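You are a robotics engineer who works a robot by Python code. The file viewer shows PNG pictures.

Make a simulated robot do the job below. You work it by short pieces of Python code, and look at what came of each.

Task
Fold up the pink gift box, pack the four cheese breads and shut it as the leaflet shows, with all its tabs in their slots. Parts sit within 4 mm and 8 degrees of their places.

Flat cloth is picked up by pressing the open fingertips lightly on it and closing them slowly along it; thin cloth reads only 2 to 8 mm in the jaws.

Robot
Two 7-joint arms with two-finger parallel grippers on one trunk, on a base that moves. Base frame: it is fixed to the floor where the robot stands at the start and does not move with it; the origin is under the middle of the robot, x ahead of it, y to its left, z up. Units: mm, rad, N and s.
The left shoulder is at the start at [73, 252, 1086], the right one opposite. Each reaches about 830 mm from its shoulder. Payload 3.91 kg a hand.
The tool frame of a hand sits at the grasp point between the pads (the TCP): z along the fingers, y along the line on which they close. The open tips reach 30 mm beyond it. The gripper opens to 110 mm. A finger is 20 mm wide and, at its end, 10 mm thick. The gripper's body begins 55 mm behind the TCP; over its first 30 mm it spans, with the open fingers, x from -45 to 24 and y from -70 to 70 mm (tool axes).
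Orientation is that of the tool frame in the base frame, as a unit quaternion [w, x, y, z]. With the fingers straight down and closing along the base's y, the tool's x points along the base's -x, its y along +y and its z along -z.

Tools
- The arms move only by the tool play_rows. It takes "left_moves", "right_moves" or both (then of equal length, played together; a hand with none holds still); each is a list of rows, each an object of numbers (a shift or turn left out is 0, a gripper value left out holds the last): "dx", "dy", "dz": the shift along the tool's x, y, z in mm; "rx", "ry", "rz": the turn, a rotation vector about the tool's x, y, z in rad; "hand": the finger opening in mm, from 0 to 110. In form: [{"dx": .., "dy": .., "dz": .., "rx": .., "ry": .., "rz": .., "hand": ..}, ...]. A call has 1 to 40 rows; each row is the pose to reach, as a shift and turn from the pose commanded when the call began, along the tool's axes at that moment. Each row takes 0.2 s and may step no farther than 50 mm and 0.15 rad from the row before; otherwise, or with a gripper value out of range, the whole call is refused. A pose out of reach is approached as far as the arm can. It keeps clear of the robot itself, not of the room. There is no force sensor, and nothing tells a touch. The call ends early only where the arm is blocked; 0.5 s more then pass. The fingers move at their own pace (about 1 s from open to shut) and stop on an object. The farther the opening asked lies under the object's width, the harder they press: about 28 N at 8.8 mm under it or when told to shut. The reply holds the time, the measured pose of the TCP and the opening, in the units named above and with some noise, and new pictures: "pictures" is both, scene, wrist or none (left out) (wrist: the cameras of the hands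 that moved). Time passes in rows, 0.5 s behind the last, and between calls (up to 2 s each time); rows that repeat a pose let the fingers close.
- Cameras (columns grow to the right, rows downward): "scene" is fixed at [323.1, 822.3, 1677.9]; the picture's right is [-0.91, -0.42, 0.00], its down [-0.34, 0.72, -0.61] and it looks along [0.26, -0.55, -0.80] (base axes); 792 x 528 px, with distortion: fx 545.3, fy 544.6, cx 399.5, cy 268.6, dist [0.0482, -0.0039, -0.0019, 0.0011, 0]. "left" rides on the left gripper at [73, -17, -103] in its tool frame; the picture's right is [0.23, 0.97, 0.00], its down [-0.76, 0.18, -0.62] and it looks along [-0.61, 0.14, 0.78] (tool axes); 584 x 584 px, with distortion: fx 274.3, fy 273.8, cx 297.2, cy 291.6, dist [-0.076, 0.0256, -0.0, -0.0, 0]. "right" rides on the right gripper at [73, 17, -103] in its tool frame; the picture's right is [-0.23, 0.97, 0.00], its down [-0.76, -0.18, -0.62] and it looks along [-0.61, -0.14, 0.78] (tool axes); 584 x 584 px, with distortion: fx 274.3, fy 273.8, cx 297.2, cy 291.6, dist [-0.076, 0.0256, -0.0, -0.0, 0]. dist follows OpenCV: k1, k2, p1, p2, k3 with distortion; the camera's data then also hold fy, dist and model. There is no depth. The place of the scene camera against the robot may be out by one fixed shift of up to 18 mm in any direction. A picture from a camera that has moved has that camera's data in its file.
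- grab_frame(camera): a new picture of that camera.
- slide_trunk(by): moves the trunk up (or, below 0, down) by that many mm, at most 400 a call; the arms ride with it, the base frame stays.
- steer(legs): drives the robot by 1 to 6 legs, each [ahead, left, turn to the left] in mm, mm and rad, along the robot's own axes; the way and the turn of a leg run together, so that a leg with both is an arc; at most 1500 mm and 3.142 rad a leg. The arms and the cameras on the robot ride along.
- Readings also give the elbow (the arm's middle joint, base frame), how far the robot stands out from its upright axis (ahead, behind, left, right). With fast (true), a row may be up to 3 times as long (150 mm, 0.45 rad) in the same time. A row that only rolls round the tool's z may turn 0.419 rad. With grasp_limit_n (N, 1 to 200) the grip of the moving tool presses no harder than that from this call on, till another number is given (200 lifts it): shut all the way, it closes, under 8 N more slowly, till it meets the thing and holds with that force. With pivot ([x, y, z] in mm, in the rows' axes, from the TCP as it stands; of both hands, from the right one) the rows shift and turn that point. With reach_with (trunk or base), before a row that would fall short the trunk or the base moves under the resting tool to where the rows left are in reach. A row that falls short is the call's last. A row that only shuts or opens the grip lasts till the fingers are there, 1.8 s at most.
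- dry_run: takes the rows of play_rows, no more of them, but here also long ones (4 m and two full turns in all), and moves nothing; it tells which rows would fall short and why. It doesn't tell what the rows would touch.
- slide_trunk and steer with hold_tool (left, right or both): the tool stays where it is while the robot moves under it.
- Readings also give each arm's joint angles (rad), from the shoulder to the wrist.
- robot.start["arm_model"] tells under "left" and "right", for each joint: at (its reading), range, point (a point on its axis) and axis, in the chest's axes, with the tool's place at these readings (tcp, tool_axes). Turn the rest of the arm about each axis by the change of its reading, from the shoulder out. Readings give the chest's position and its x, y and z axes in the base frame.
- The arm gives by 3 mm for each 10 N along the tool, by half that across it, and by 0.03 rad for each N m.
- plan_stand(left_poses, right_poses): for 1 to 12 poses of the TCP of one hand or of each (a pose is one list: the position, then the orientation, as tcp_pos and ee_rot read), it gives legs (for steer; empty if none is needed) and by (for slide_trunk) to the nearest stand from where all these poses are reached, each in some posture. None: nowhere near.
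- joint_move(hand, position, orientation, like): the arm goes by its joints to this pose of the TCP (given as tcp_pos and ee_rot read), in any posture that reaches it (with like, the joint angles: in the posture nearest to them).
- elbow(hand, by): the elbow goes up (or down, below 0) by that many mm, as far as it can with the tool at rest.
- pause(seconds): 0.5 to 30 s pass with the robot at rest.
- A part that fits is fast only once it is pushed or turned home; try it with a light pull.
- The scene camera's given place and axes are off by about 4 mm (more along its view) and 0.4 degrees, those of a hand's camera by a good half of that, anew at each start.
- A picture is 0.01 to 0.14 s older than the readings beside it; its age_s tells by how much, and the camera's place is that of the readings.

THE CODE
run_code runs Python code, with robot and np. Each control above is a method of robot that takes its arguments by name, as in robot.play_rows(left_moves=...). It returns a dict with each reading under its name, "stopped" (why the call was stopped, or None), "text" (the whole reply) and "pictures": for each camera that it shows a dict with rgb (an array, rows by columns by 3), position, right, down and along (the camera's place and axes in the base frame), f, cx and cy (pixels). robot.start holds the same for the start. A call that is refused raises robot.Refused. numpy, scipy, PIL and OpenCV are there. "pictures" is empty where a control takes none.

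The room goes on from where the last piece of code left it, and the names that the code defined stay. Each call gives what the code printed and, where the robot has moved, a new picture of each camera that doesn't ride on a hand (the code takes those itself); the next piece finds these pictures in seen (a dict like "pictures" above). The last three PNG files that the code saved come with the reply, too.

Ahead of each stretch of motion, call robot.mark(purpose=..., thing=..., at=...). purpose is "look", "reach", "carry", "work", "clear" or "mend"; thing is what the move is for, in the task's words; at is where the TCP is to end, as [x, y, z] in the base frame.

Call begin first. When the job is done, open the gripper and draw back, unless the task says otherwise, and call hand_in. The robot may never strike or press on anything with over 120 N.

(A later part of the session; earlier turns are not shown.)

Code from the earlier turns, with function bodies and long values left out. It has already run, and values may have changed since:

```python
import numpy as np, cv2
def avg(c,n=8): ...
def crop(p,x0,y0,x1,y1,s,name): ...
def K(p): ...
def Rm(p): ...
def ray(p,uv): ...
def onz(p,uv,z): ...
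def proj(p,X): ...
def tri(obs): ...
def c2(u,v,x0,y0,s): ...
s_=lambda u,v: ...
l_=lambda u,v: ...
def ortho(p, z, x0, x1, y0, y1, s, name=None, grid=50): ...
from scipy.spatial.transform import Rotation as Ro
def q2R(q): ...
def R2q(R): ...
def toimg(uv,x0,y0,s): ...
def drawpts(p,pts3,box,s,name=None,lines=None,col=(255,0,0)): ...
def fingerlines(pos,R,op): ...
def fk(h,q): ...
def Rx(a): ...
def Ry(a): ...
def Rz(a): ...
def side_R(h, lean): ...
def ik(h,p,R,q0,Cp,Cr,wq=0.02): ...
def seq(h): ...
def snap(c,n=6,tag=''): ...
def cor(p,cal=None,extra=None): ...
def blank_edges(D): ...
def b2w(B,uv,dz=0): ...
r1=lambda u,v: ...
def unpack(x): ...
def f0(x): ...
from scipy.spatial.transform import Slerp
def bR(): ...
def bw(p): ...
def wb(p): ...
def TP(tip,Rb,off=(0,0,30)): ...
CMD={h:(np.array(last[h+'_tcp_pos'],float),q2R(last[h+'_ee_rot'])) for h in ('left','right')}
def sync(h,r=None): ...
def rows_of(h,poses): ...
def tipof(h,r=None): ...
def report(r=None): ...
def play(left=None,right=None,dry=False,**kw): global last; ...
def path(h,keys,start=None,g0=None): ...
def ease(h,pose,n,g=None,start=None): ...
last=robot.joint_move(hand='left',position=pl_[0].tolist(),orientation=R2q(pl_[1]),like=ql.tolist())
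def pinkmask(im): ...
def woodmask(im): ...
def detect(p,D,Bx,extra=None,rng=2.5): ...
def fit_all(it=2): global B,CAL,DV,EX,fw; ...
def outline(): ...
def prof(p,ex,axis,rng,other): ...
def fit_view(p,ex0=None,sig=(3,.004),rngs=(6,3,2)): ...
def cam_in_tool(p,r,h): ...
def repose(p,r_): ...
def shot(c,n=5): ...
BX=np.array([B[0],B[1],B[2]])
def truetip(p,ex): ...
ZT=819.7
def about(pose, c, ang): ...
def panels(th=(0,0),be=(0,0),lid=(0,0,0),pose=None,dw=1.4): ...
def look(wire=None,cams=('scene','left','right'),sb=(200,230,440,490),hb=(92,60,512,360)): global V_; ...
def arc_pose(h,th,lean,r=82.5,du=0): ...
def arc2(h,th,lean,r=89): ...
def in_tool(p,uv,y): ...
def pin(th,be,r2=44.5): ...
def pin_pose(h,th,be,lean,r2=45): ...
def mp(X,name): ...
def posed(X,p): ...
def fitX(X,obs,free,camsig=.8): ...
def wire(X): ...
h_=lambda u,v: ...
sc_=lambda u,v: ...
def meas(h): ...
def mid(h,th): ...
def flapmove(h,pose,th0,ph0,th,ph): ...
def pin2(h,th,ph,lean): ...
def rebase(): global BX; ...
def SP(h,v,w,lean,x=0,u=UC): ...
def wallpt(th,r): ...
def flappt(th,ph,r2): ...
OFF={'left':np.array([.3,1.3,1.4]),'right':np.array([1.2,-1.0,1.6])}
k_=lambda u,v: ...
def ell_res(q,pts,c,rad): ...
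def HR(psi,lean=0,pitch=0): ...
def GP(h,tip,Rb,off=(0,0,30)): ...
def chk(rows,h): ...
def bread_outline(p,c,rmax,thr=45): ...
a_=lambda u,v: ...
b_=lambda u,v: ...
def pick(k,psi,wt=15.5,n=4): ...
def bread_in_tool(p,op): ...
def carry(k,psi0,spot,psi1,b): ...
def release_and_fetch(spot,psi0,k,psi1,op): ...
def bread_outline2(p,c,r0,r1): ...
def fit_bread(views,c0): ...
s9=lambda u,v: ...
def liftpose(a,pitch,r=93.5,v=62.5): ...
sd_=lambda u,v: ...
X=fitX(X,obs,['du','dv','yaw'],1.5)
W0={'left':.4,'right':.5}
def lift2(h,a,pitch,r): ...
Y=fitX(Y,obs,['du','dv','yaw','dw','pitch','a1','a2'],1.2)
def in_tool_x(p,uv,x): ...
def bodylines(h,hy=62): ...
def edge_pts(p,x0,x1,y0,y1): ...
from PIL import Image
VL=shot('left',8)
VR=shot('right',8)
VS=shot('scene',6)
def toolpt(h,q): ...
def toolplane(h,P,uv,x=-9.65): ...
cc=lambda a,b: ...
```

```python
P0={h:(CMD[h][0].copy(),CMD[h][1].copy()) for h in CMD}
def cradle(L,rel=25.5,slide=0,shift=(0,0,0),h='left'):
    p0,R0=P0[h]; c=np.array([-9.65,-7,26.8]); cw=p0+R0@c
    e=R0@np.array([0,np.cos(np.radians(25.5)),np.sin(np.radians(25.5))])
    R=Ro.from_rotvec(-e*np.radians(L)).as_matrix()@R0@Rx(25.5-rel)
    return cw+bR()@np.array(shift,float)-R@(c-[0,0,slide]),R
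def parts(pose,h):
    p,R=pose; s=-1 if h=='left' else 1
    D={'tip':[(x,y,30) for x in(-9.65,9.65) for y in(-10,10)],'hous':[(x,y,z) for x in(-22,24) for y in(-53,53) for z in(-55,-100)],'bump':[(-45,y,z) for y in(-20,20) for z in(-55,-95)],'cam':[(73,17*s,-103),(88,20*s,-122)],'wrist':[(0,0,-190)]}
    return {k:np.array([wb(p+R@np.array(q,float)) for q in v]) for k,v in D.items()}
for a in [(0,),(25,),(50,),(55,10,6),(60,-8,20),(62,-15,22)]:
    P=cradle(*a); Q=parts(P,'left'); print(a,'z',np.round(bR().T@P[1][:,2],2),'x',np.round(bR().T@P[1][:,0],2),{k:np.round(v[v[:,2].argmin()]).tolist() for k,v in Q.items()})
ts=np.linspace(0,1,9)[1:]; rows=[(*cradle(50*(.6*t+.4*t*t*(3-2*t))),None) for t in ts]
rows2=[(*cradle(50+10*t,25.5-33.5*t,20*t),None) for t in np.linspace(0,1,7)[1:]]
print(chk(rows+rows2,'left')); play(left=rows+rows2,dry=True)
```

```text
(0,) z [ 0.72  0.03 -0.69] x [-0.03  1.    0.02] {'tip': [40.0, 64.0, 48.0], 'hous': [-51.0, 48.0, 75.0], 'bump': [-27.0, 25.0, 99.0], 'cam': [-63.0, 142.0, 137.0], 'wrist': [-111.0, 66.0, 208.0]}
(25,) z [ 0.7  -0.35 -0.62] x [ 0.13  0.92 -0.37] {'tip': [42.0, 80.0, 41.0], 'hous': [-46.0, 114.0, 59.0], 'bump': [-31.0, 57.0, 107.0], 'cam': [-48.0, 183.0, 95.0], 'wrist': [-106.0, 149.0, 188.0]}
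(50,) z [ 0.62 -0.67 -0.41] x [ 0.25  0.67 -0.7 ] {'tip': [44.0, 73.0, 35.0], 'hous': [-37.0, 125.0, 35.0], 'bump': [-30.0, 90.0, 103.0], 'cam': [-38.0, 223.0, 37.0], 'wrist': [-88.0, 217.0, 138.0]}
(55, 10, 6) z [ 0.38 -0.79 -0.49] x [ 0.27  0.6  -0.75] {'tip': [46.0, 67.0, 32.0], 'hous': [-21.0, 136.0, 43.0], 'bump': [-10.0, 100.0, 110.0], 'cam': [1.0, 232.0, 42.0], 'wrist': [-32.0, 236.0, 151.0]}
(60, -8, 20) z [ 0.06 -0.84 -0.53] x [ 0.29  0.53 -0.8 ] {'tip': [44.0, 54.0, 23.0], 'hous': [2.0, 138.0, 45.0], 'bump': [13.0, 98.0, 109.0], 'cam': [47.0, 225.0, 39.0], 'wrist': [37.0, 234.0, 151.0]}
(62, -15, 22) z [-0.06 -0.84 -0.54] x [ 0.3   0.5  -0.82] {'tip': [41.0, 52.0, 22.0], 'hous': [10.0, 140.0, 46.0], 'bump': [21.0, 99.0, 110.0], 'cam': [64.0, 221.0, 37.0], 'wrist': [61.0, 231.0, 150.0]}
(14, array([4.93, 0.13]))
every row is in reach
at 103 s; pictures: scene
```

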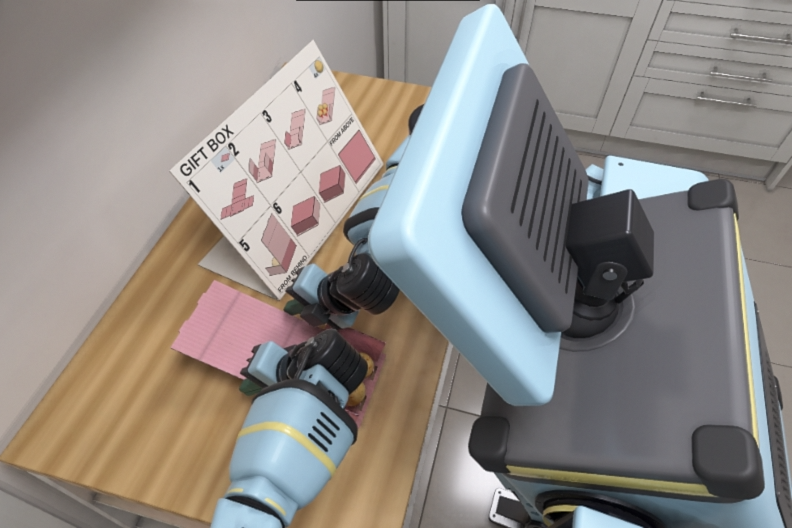

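```python
robot.mark(purpose='mend',thing='lid strip of the gift box: bring the left fingers under it',at=[float(x) for x in rows[-1][0]])
play(left=rows); print(wb(np.array(last['left_elbow'])) if 'left_elbow' in last else last.keys())
look(None)
```

```text
t 105.6 stopped None
left tip [49.2  71.99 49.22] err [-0.24  1.94  1.18] rot err [-0.21 -0.05  0.04] open 0.0 q [1.876, 0.902, -1.611, 2.075, 0.475, -0.449, 0.25]
right tip [ 46.05 -75.59  55.04] err [ 0.12 -2.09 -0.48] rot err [0.1  0.35 0.14] open 0.0 q [2.124, 0.45, -1.679, 2.047, 0.719, -1.569, 0.099]
[-230.28  487.02  186.9 ]
at 106 s; pictures: scene, a.png, b.png, c.png
```

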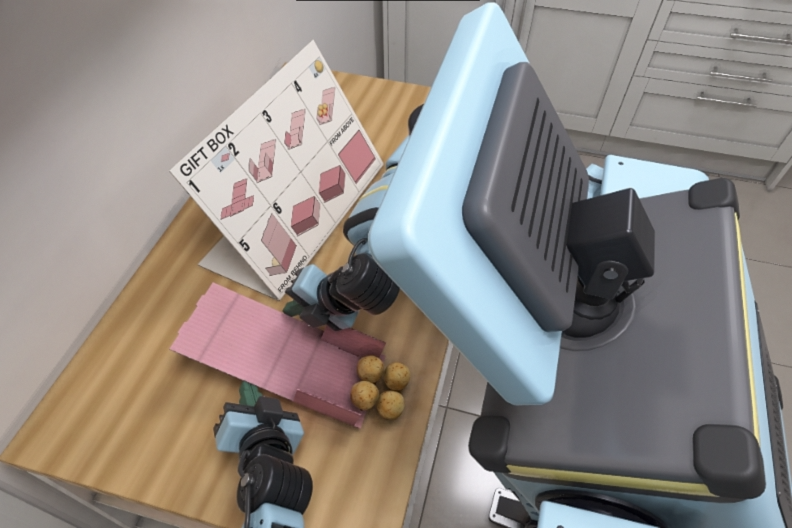

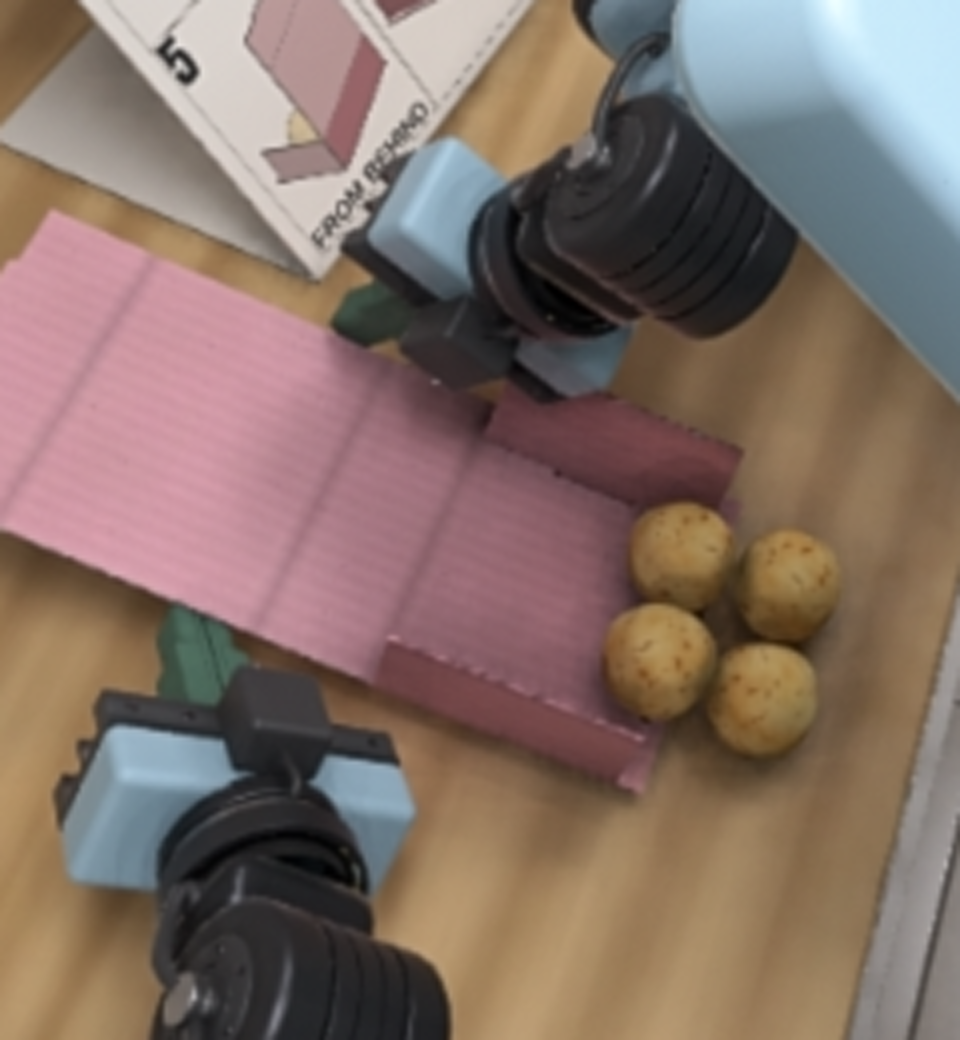

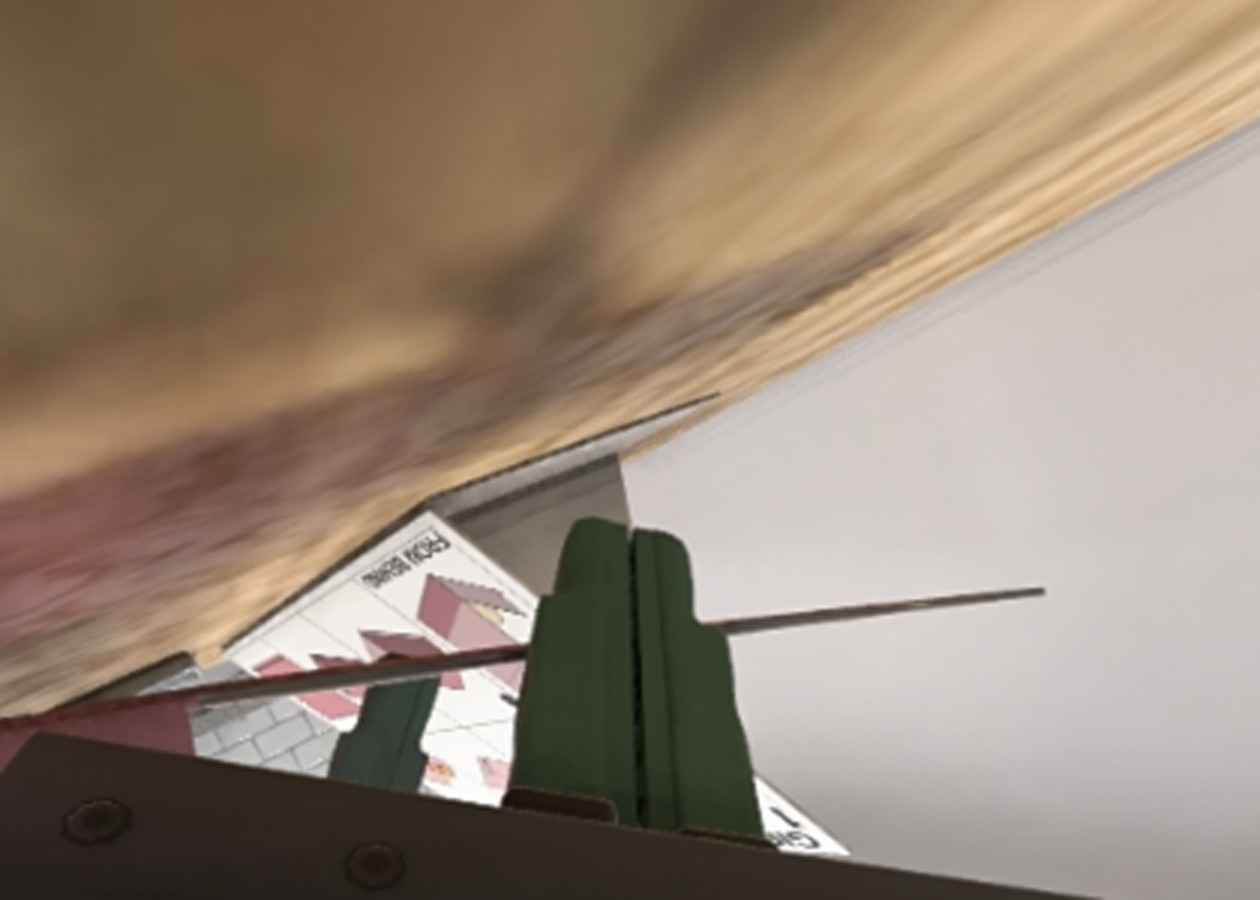

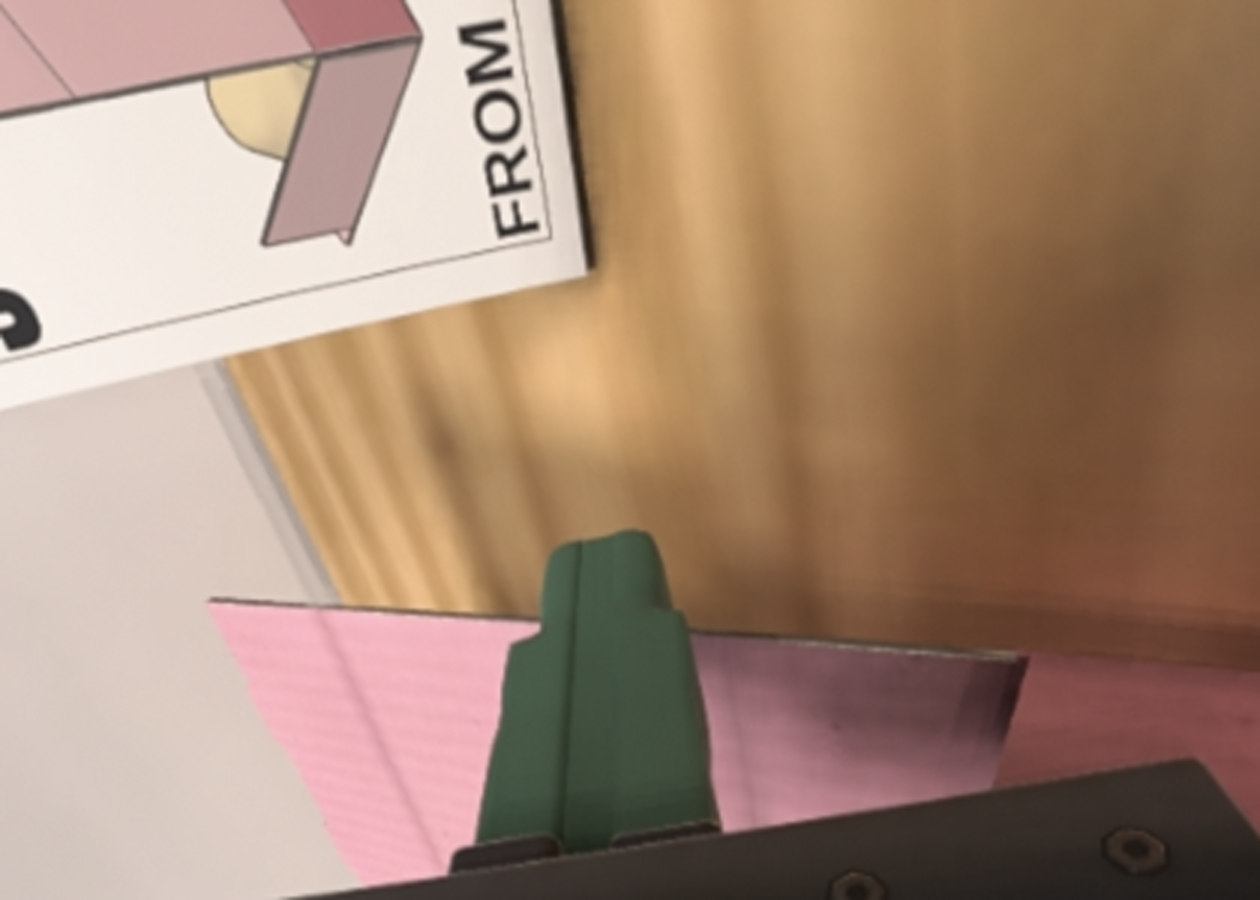

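```python
S=V_['scene']; Lp=V_['left']; Rp=V_['right']
obs=[(S,('base',-115.7,69,1),sc_(635,791)),(S,('base',-115.7,-69,1),sc_(738,503)),(S,('Lm',-104.6,0,-1),sc_(648,735)),(S,('Lm',-1,0,-1),sc_(390,638)),(S,('Rm',-104.6,0,-1),sc_(743,452)),
(S,('lid',67.9,0,1),sc_(256,632)),(S,('front',-67.9,0,1),sc_(155,256)),(S,('front',-67.9,47,1),sc_(52,211)),(S,('back',67.9,0,1),sc_(372,682)),
(Lp,('front',67.9,47,0),h_(1044,591)),(Rp,('front',-67.9,47,1),h_(210,602)),(Rp,('back',-67.9,0,1),h_(1022,660))]
Y=fitX(Y,obs,['du','dv','yaw','dw','pitch','roll','a1','a2','a3'])
for nm in [('base',-115.7,69,-1),('base',-115.7,-69,-1),('base',0,69,-1),('base',0,-69,-1),('lid',67.9,23,-1),('lid',-67.9,23,-1),('front',0,47,0)]: print(nm,wb(posed(Y,mp(Y,nm))))
for uv in [(680,555),(660,660),(790,585),(762,698)]: print(wb(onz(cor(S),sc_(*uv),ZT+21)))
look(wire(Y),sb=(160,230,440,490))
```

```text
{'du': -20.4, 'dv': 0.6, 'yaw': 2.3, 'dw': 17.3, 'pitch': -16.5, 'roll': 3.3, 'a1': 2.0, 'a2': 0.3, 'a3': -0.0}
res [[ 2.2  0.9 -1.4  0.5  0.4 -0.7 -0.1 -0.5 -0.6  0.4  0.1  0.3]
 [ 0.5  0.3  0.9 -1.1 -0.3 -0.2 -0.  -0.2 -0.7 -0.2  0.5 -0.4]] cam [ 0.23 -0.12 -0.14  0.44 -0.14 -0.13]
('base', -115.7, 69, -1) [-136.3    68.07    3.44]
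('base', -115.7, -69, -1) [-130.76  -69.6    -4.42]
('base', 0, 69, -1) [-25.39  70.65  36.28]
('base', 0, -69, -1) [-19.85 -67.02  28.42]
('lid', 67.9, 23, -1) [43.49 70.99 59.42]
('lid', -67.9, 23, -1) [ 48.94 -64.48  51.68]
('front', 0, 47, 0) [170.67   5.75  99.5 ]
[-119.52  -27.66   21.  ]
[-127.78   19.04   21.  ]
[-167.64  -28.88   21.  ]
[-172.32   21.66   21.  ]
at 106 s; pictures: a.png, b.png, c.png
```

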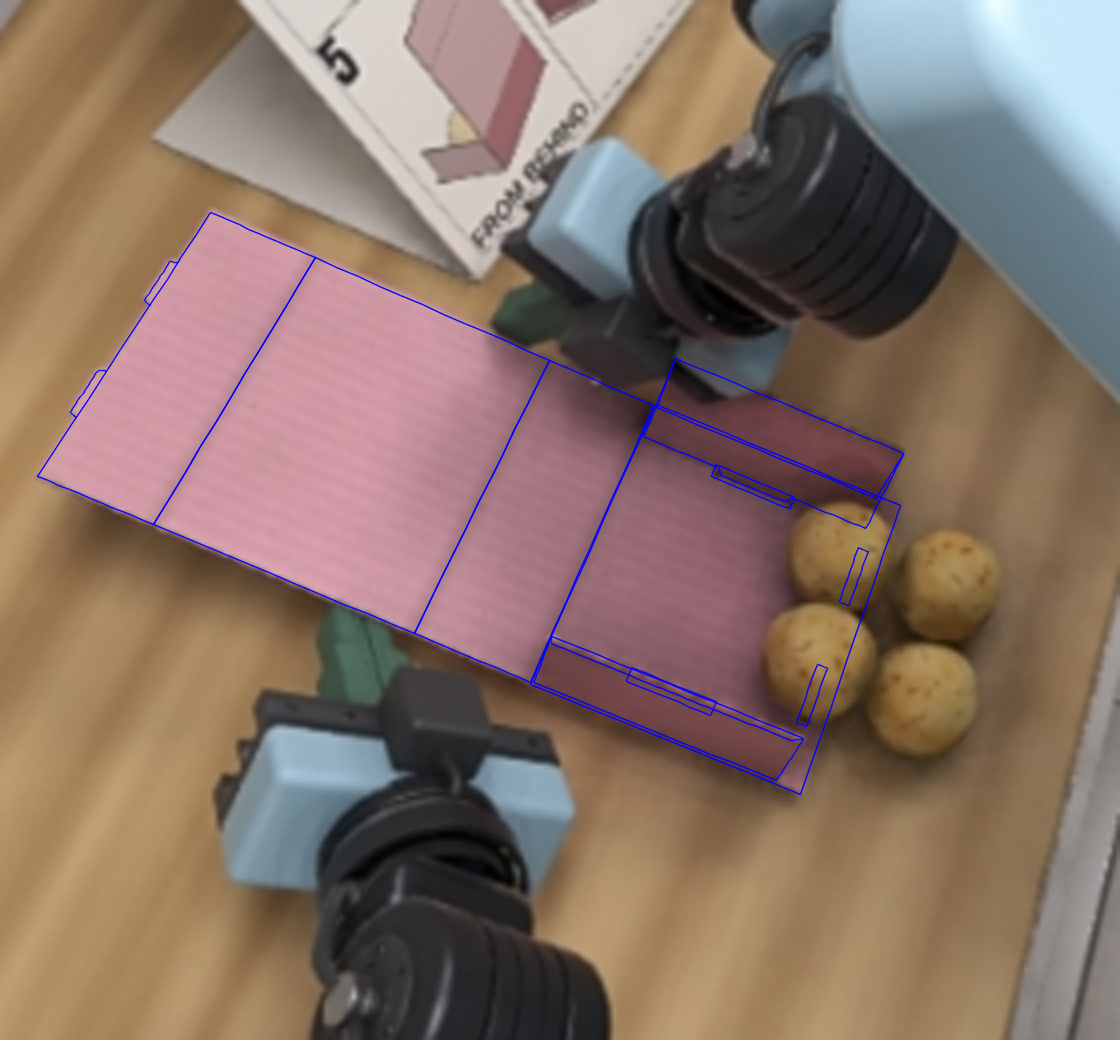

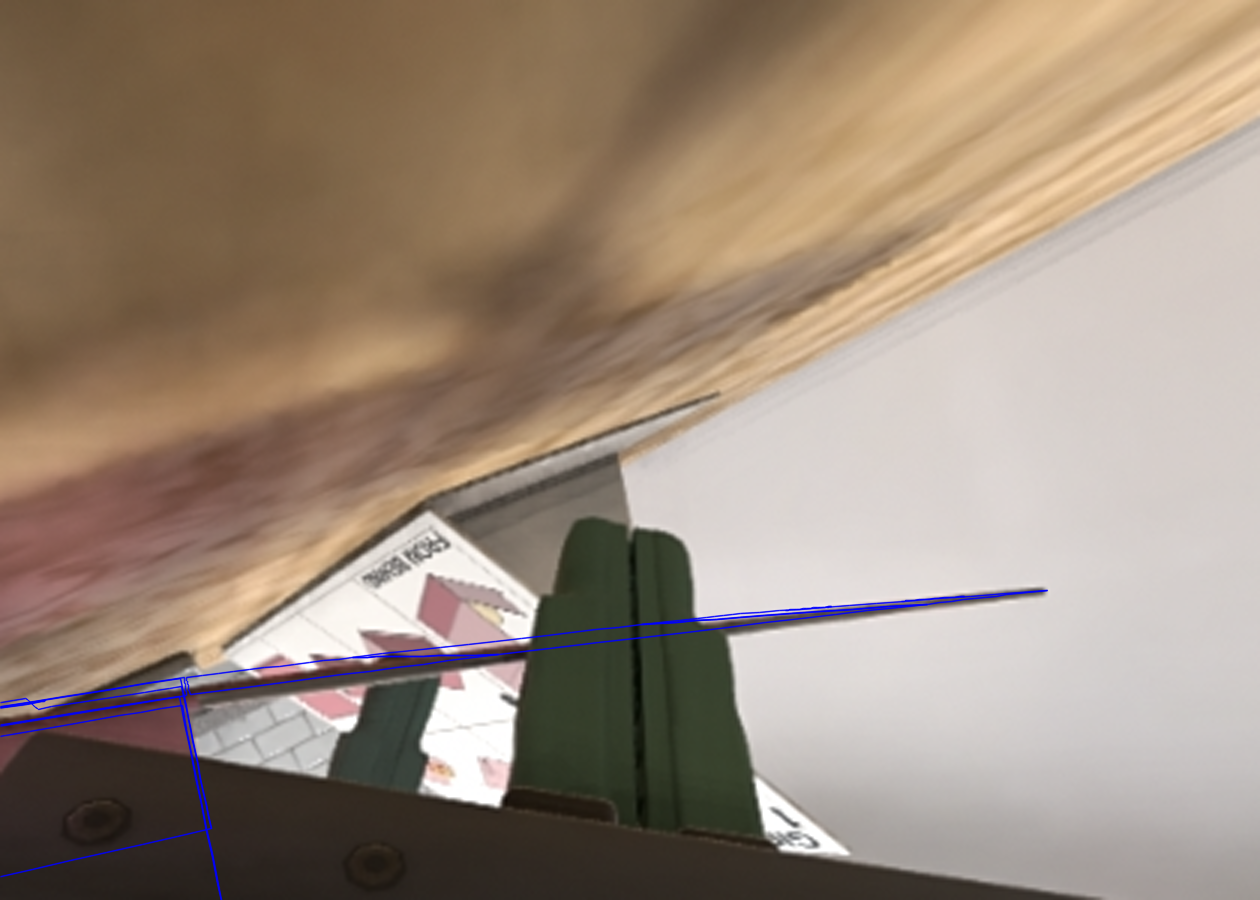

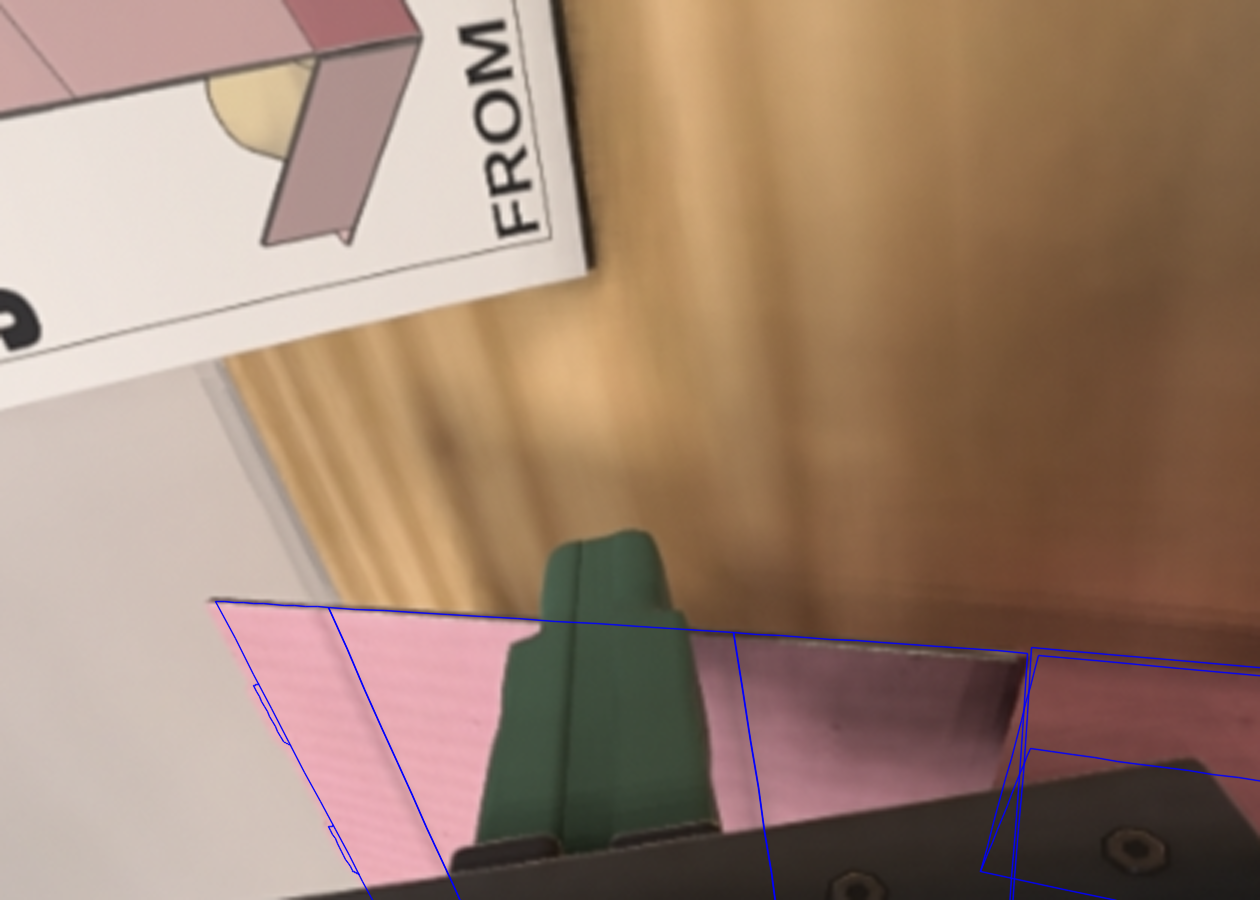

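```python
def under(a,L,rel,edge,ov,y=0):
    return GP('left',edge,Ry(-a)@Rx(-L)@Ry(-rel)@side_R('left',0),(-9.65,y,30-ov))
c0=np.array([-9.65,-5,19.]); e0=wb(CMD['left'][0]+CMD['left'][1]@c0)+OFF['left']; print(e0)
P=under(20.5,48,25.5,e0,11,-5); print(P[0]-CMD['left'][0],np.degrees(Ro.from_matrix(P[1]@CMD['left'][1].T).magnitude()))
e1=np.array([e0[0]+2.5,69.3,44.]); rowsL=[];rowsR=[]; n=8
for i in range(1,n+1):
    t=i/n; s=.5*t+.5*t*t*(3-2*t); s1=min(1,1.6*s)
    rowsL.append((*under(20.5-6*s,48+8*s1,25.5-30.5*s,e0+(e1-e0)*s,11+12*s**1.5,-5+5*s),None))
    rowsR.append((CMD['right'][0]+bR()@np.array([2.5,0,-8])*s,CMD['right'][1],None))
print(chk(rowsL,'left'),[int(parts(r[:2],'left')['cam'][:,2].min()) for r in rowsL])
robot.mark(purpose='mend',thing='lid strip of the gift box: let it rest on the left fingers',at=[float(x) for x in rowsL[-1][0]])
play(left=rowsL,right=rowsR); look(None,sb=(160,230,440,490))
```

```text
[36.83 70.6  56.9 ]
[0.26 0.07 0.18] 0.8827471046032994
(8, array([4.28, 0.1 ])) [38, 38, 36, 34, 32, 33, 33, 33]
t 107.8 stopped None
left tip [41.57 56.54 24.38] err [-0.6   2.28  1.42] rot err [-0.49 -0.   -0.07] open 0.0 q [2.532, 0.457, -2.555, 1.593, 0.478, 0.609, 0.838]
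right tip [ 49.58 -75.08  47.88] err [ 1.12 -1.52  0.32] rot err [0.05 0.25 0.04] open 0.0 q [2.107, 0.445, -1.689, 2.032, 0.702, -1.555, 0.099]
at 108 s; pictures: scene, a.png, b.png, c.png
```

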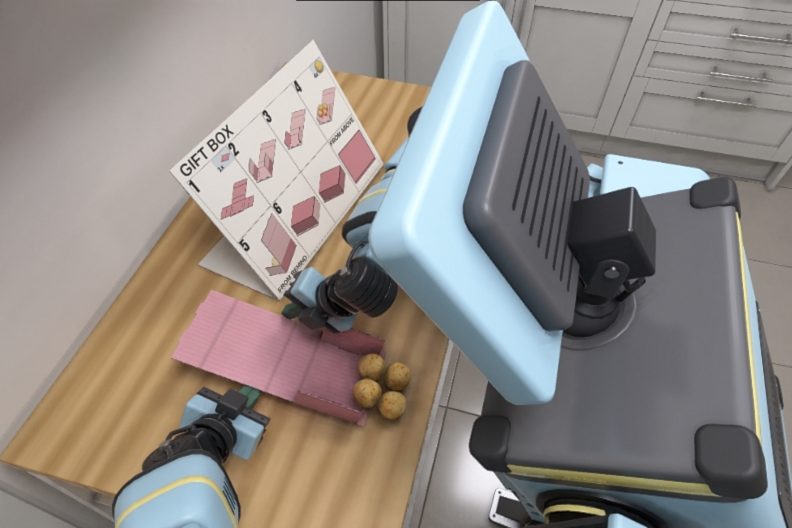

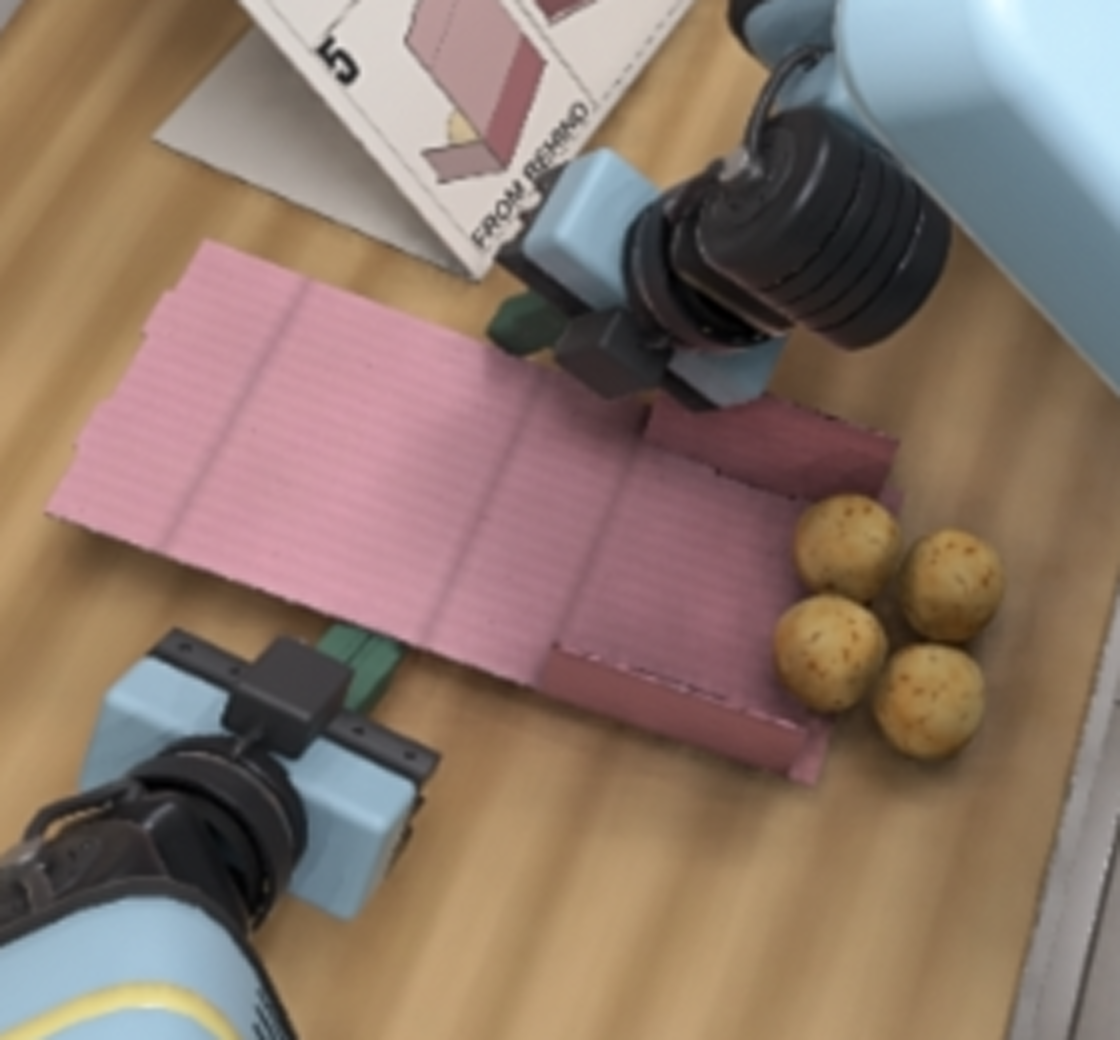

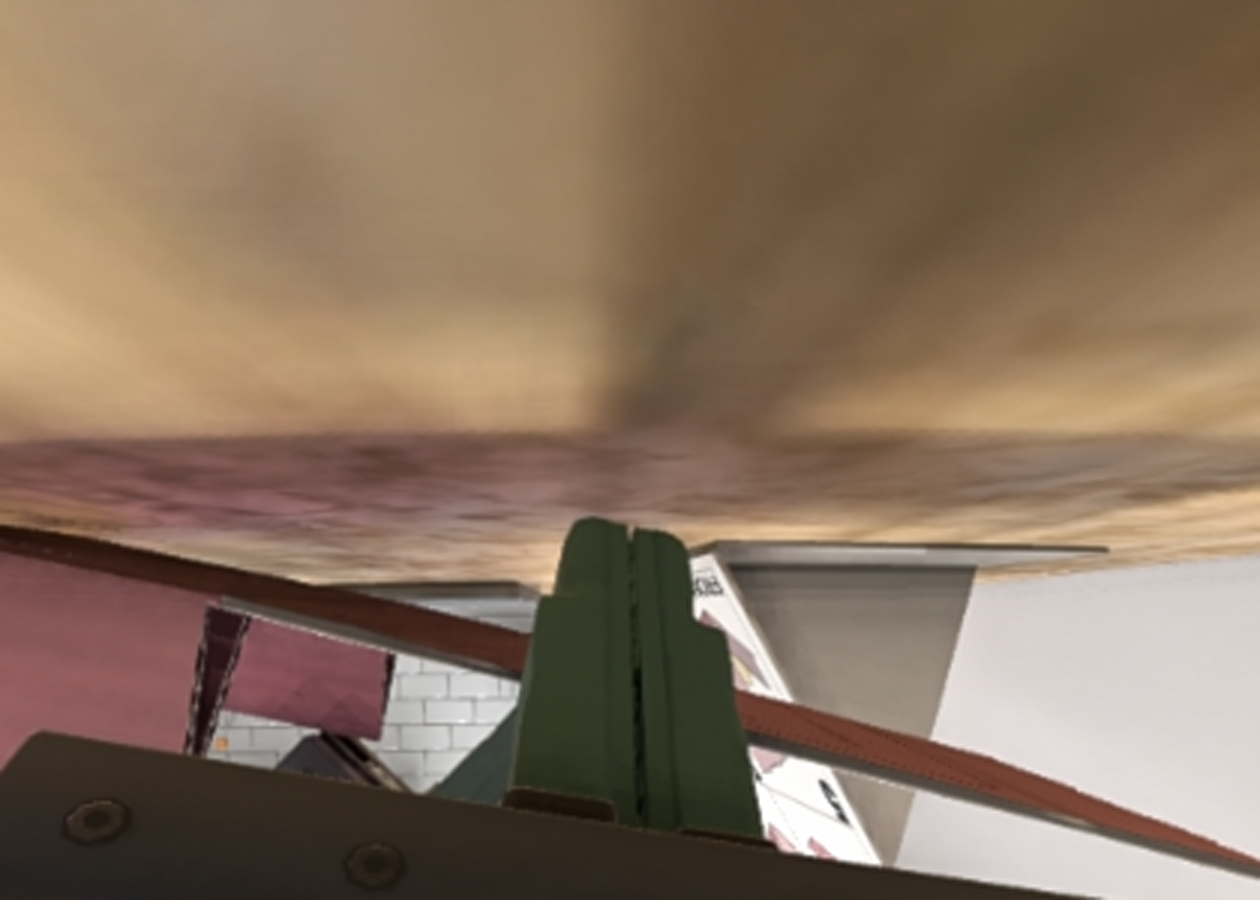

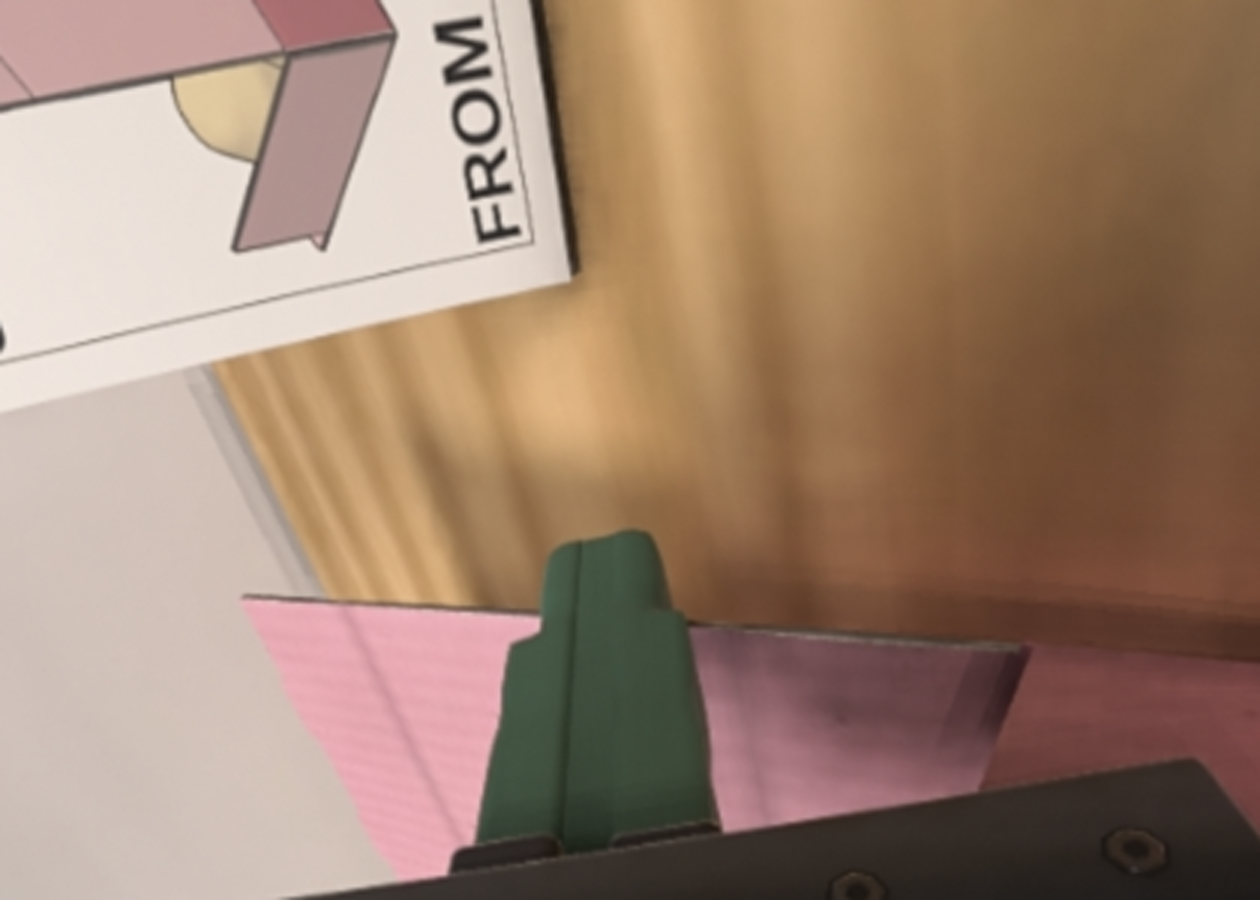

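```python
S=V_['scene']; Lp=V_['left']; Rp=V_['right']
obs=[(S,('base',-115.7,69,1),sd_(818,784)),(S,('base',-115.7,-69,1),sd_(904,492)),(S,('Lm',-104.6,0,-1),sd_(813,730)),(S,('Lm',-1,0,-1),sd_(556,645)),(S,('Rm',-104.6,0,-1),sd_(899,440)),
(S,('lid',67.9,0,1),sd_(424,647)),(S,('front',-67.9,0,1),sd_(308,277)),(S,('front',-67.9,47,1),sd_(205,239)),(S,('front',67.9,47,1),sd_(47,511)),(S,('front',67.9,0,1),sd_(162,552)),(S,('back',67.9,0,1),sd_(538,686)),
(Lp,('back',67.9,0,0),h_(222,602)),(Rp,('front',-67.9,47,1),h_(243,598)),(Rp,('back',-67.9,0,1),h_(1026,650))]
Y=fitX(Y,obs,['du','dv','yaw','dw','pitch','roll','a1','a2','a3'])
for nm in [('base',-115.7,69,-1),('base',-115.7,-69,-1),('base',0,69,-1),('base',0,-69,-1),('base',-35,0,1),('lid',67.9,13,-1),('lid',-67.9,23,-1),('front',0,47,0)]: print(nm,wb(posed(Y,mp(Y,nm))))
for uv in [(847,548),(830,654),(952,585),(929,700)]: print(wb(onz(cor(S),sd_(*uv),ZT+24)))
look(wire(Y),sb=(160,230,440,490))
```

```text
{'du': -21.1, 'dv': -3.8, 'yaw': 3.9, 'dw': 12.6, 'pitch': -14.3, 'roll': 1.4, 'a1': -3.6, 'a2': 7.0, 'a3': -2.0}
res [[-1.1  0.  -0.3  0.2  1.3 -0.3  0.6 -0.2 -0.9 -0.3  0.9 -0.   0.5  0.2]
 [-0.2 -0.5  0.3 -1.3 -0.1  0.2  0.3  0.1 -0.2 -0.3 -0.3 -0.4  0.6  0.2]] cam [ 0.65  0.61  0.04 -0.03 -0.44 -0.06]
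('base', -115.7, 69, -1) [-139.44   61.35   -1.13]
('base', -115.7, -69, -1) [-130.17  -76.3    -4.59]
('base', 0, 69, -1) [-27.53  68.17  27.42]
('base', 0, -69, -1) [-18.26 -69.48  23.97]
('base', -35, 0, 1) [-57.41  -2.83  19.67]
('lid', 67.9, 13, -1) [33.64 70.85 40.55]
('lid', -67.9, 23, -1) [ 52.27 -64.04  40.18]
('front', 0, 47, 0) [173.35  11.15  81.55]
[-121.84  -30.21   24.  ]
[-131.34   16.58   24.  ]
[-168.89  -27.74   24.  ]
[-175.69   22.81   24.  ]
at 108 s; pictures: a.png, b.png, c.png
```

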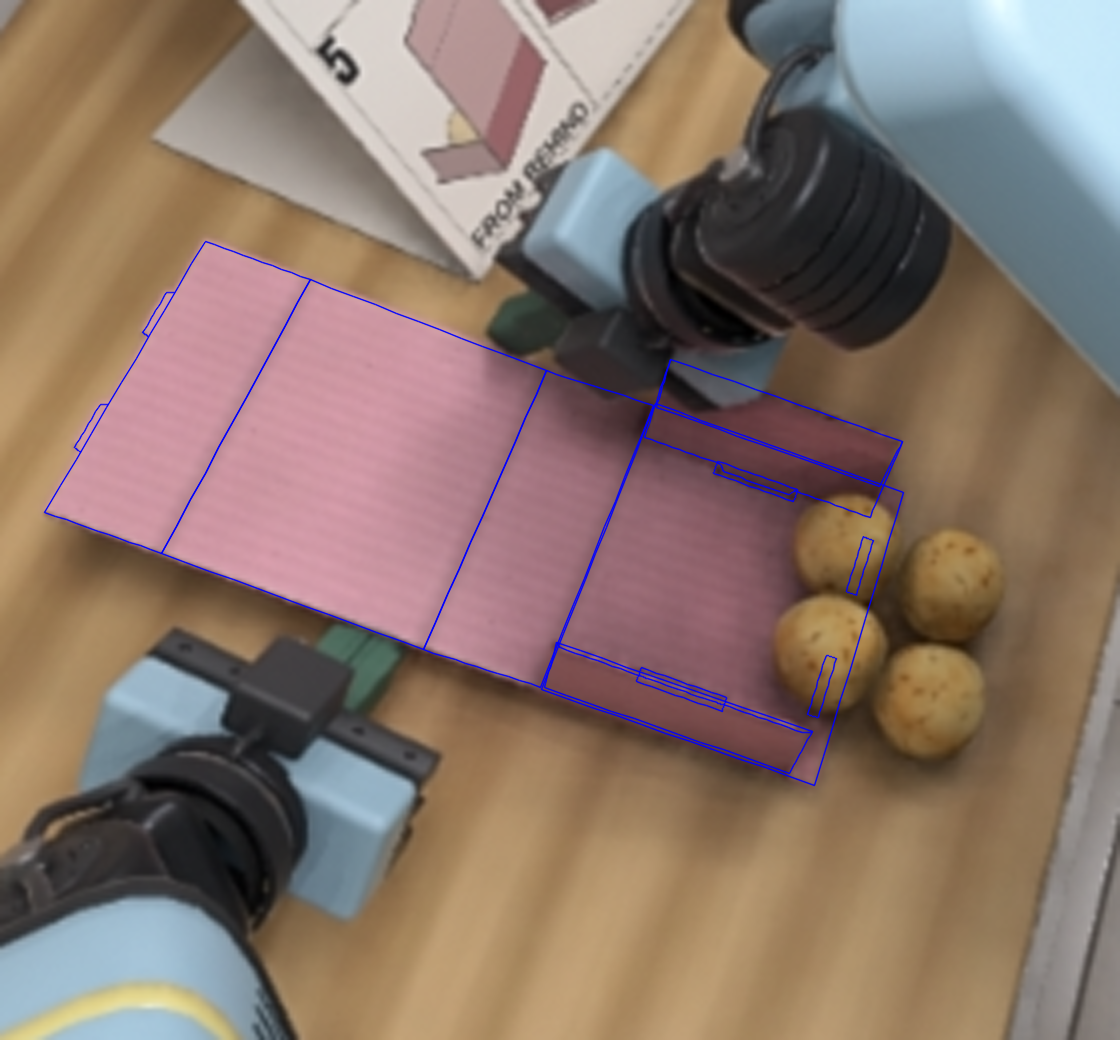

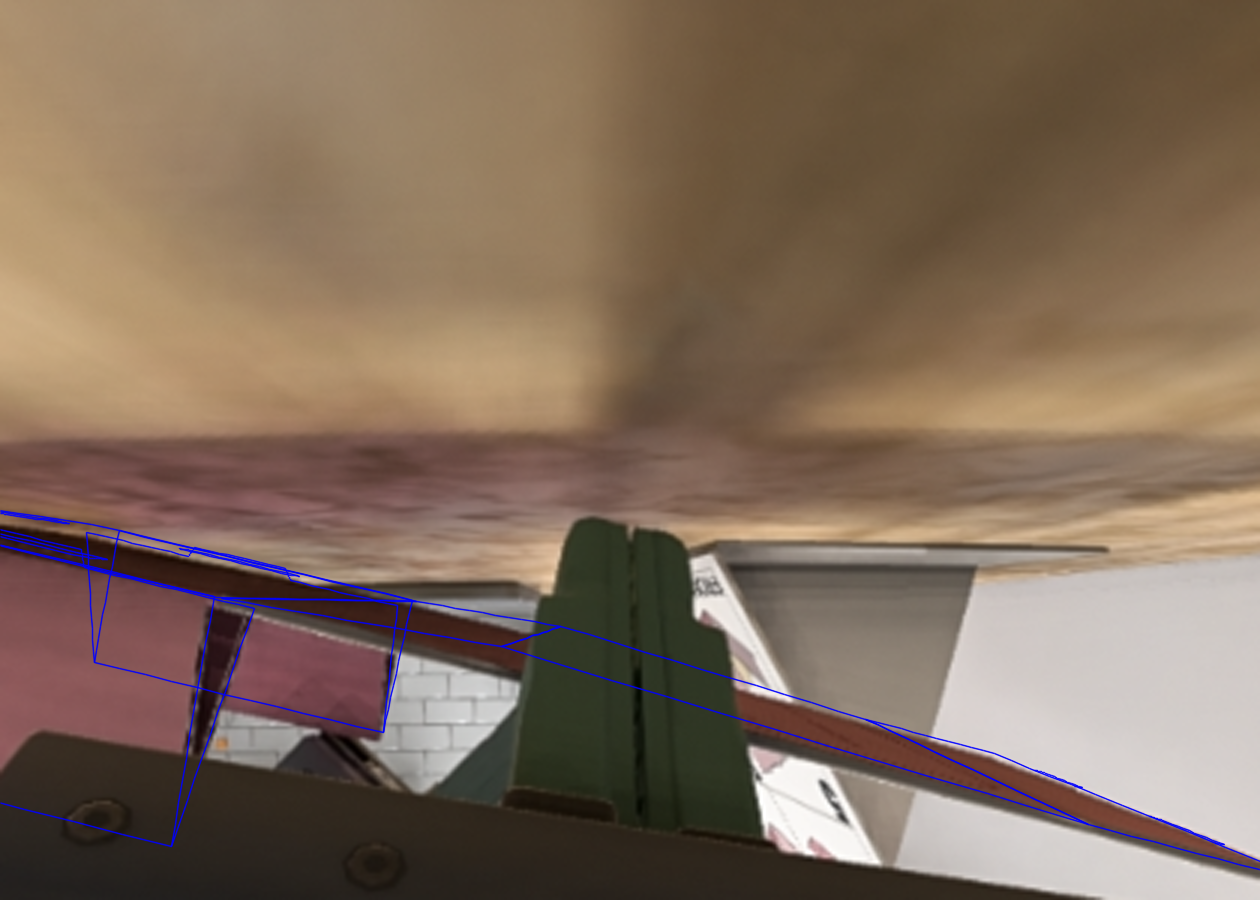

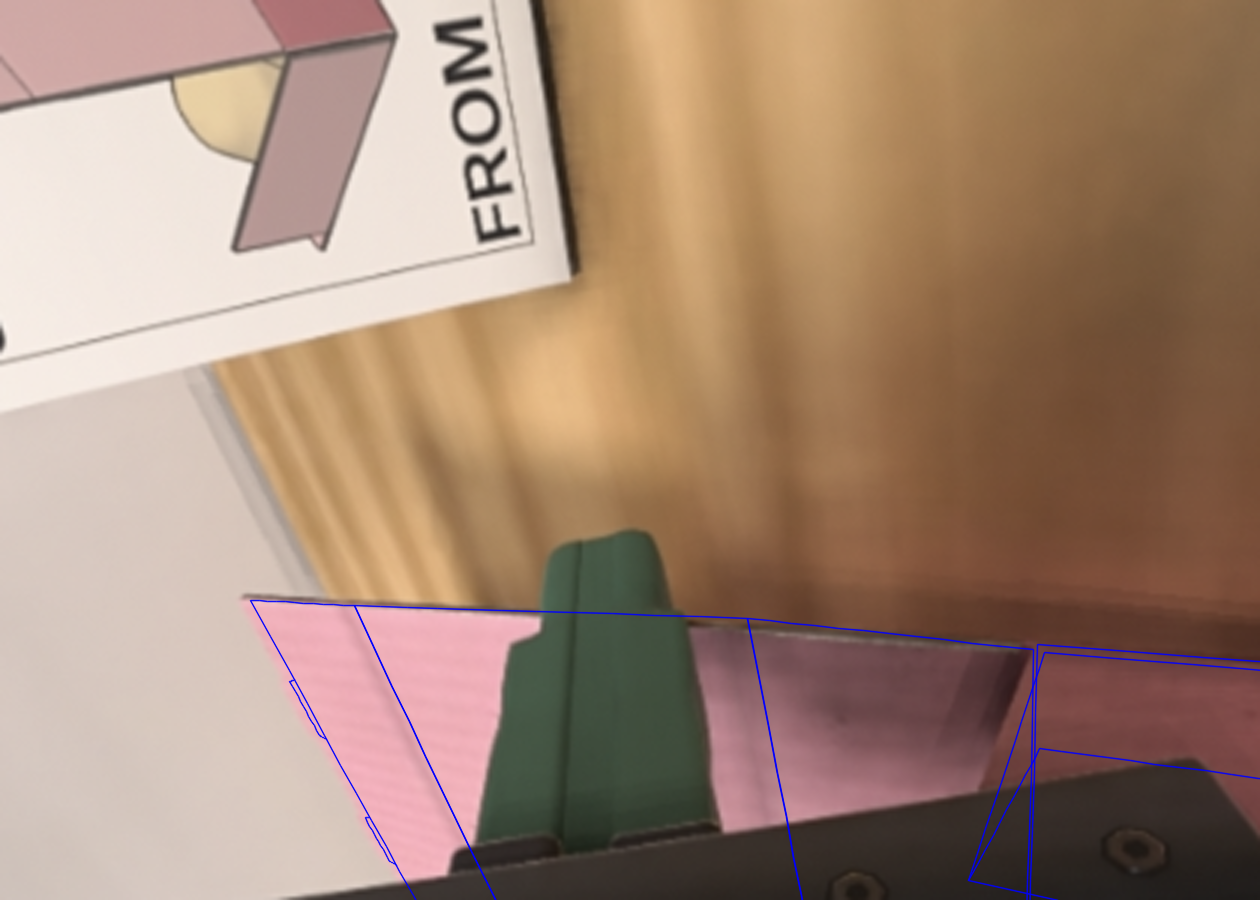

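```python
BXold=BX.copy()
o=bw((-19.4,0.4,0)); BX=np.array([o[0],o[1],BX[2]+np.radians(3.9)]); print(BX)
t0=wb(CMD['right'][0]+CMD['right'][1][:,2]*30)+OFF['right']; R0b=bR().T@CMD['right'][1]; R1b=Ry(-15)@HR(0)
sl=Slerp([0,1],Ro.from_matrix([R0b,R1b])); Rm_=lambda t:sl(t).as_matrix()
print(t0,np.degrees(Ro.from_matrix(R0b@R1b.T).magnitude()))
rowsR=path('right',[(2,GP('right',t0+[-2,-2,18],Rm_(.1)),0),(5,GP('right',(20,-35,88),Rm_(.5)),30),(4,GP('right',(-32,-5,72),Rm_(.82)),60),(3,GP('right',(-44,0,45),R1b),60)])
print(chk(rowsR,'right'))
for r in rowsR:
    Q=parts(r[:2],'right'); print(np.round(Q['tip'].mean(0)),{k:np.round(v[v[:,2].argmin()]).tolist() for k,v in Q.items() if k!='tip'})
play(right=rowsR,dry=True)
```

```text
[652.19 497.65   0.19]
[ 63.76 -79.34  47.65] 90.38894352384472
(14, array([16.81,  0.13]))
[ 62. -80.  58.] {'hous': [-38.0, -89.0, 80.0], 'bump': [-4.0, -25.0, 105.0], 'cam': [-54.0, -137.0, 139.0], 'wrist': [-91.0, -58.0, 214.0]}
[ 61. -80.  66.] {'hous': [-39.0, -84.0, 90.0], 'bump': [-1.0, -23.0, 116.0], 'cam': [-57.0, -133.0, 147.0], 'wrist': [-88.0, -55.0, 226.0]}
[ 57. -77.  72.] {'hous': [-42.0, -72.0, 99.0], 'bump': [3.0, -17.0, 128.0], 'cam': [-64.0, -123.0, 154.0], 'wrist': [-84.0, -48.0, 238.0]}
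[ 50. -68.  78.] {'hous': [-48.0, -55.0, 109.0], 'bump': [4.0, -7.0, 140.0], 'cam': [-73.0, -107.0, 160.0], 'wrist': [-83.0, -36.0, 250.0]}
[ 40. -56.  83.] {'hous': [-54.0, -35.0, 118.0], 'bump': [2.0, 5.0, 150.0], 'cam': [-83.0, -88.0, 167.0], 'wrist': [-84.0, -23.0, 261.0]}
[ 30. -44.  87.] {'hous': [-61.0, -16.0, 126.0], 'bump': [0.0, 16.0, 159.0], 'cam': [-95.0, -69.0, 172.0], 'wrist': [-86.0, -10.0, 271.0]}
[ 19. -34.  88.] {'hous': [-68.0, 1.0, 132.0], 'bump': [-2.0, 23.0, 165.0], 'cam': [-105.0, -51.0, 176.0], 'wrist': [-88.0, -1.0, 277.0]}
[  6. -25.  87.] {'hous': [-75.0, 15.0, 135.0], 'bump': [-7.0, 29.0, 167.0], 'cam': [-116.0, -36.0, 177.0], 'wrist': [-92.0, 5.0, 281.0]}
[ -9. -16.  83.] {'hous': [-85.0, 29.0, 137.0], 'bump': [-15.0, 33.0, 167.0], 'cam': [-130.0, -20.0, 176.0], 'wrist': [-98.0, 11.0, 282.0]}
[-23.  -9.  78.] {'hous': [-92.0, 40.0, 137.0], 'bump': [-22.0, 35.0, 166.0], 'cam': [-142.0, -7.0, 174.0], 'wrist': [-104.0, 14.0, 281.0]}
[-33.  -4.  72.] {'hous': [-95.0, 47.0, 136.0], 'bump': [-24.0, 33.0, 162.0], 'cam': [-148.0, 3.0, 172.0], 'wrist': [-106.0, 12.0, 279.0]}
[-39.  -2.  65.] {'hous': [-95.0, 51.0, 133.0], 'bump': [-25.0, 30.0, 157.0], 'cam': [-151.0, 9.0, 168.0], 'wrist': [-106.0, 10.0, 274.0]}
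[-43.   0.  56.] {'hous': [-94.0, 53.0, 128.0], 'bump': [-26.0, 26.0, 149.0], 'cam': [-152.0, 14.0, 162.0], 'wrist': [-105.0, 6.0, 267.0]}
[-45.   1.  45.] {'hous': [-90.0, -52.0, 121.0], 'bump': [-24.0, -19.0, 139.0], 'cam': [-150.0, 18.0, 155.0], 'wrist': [-102.0, 1.0, 258.0]}
every row is in reach
at 108 s; pictures: scene
```

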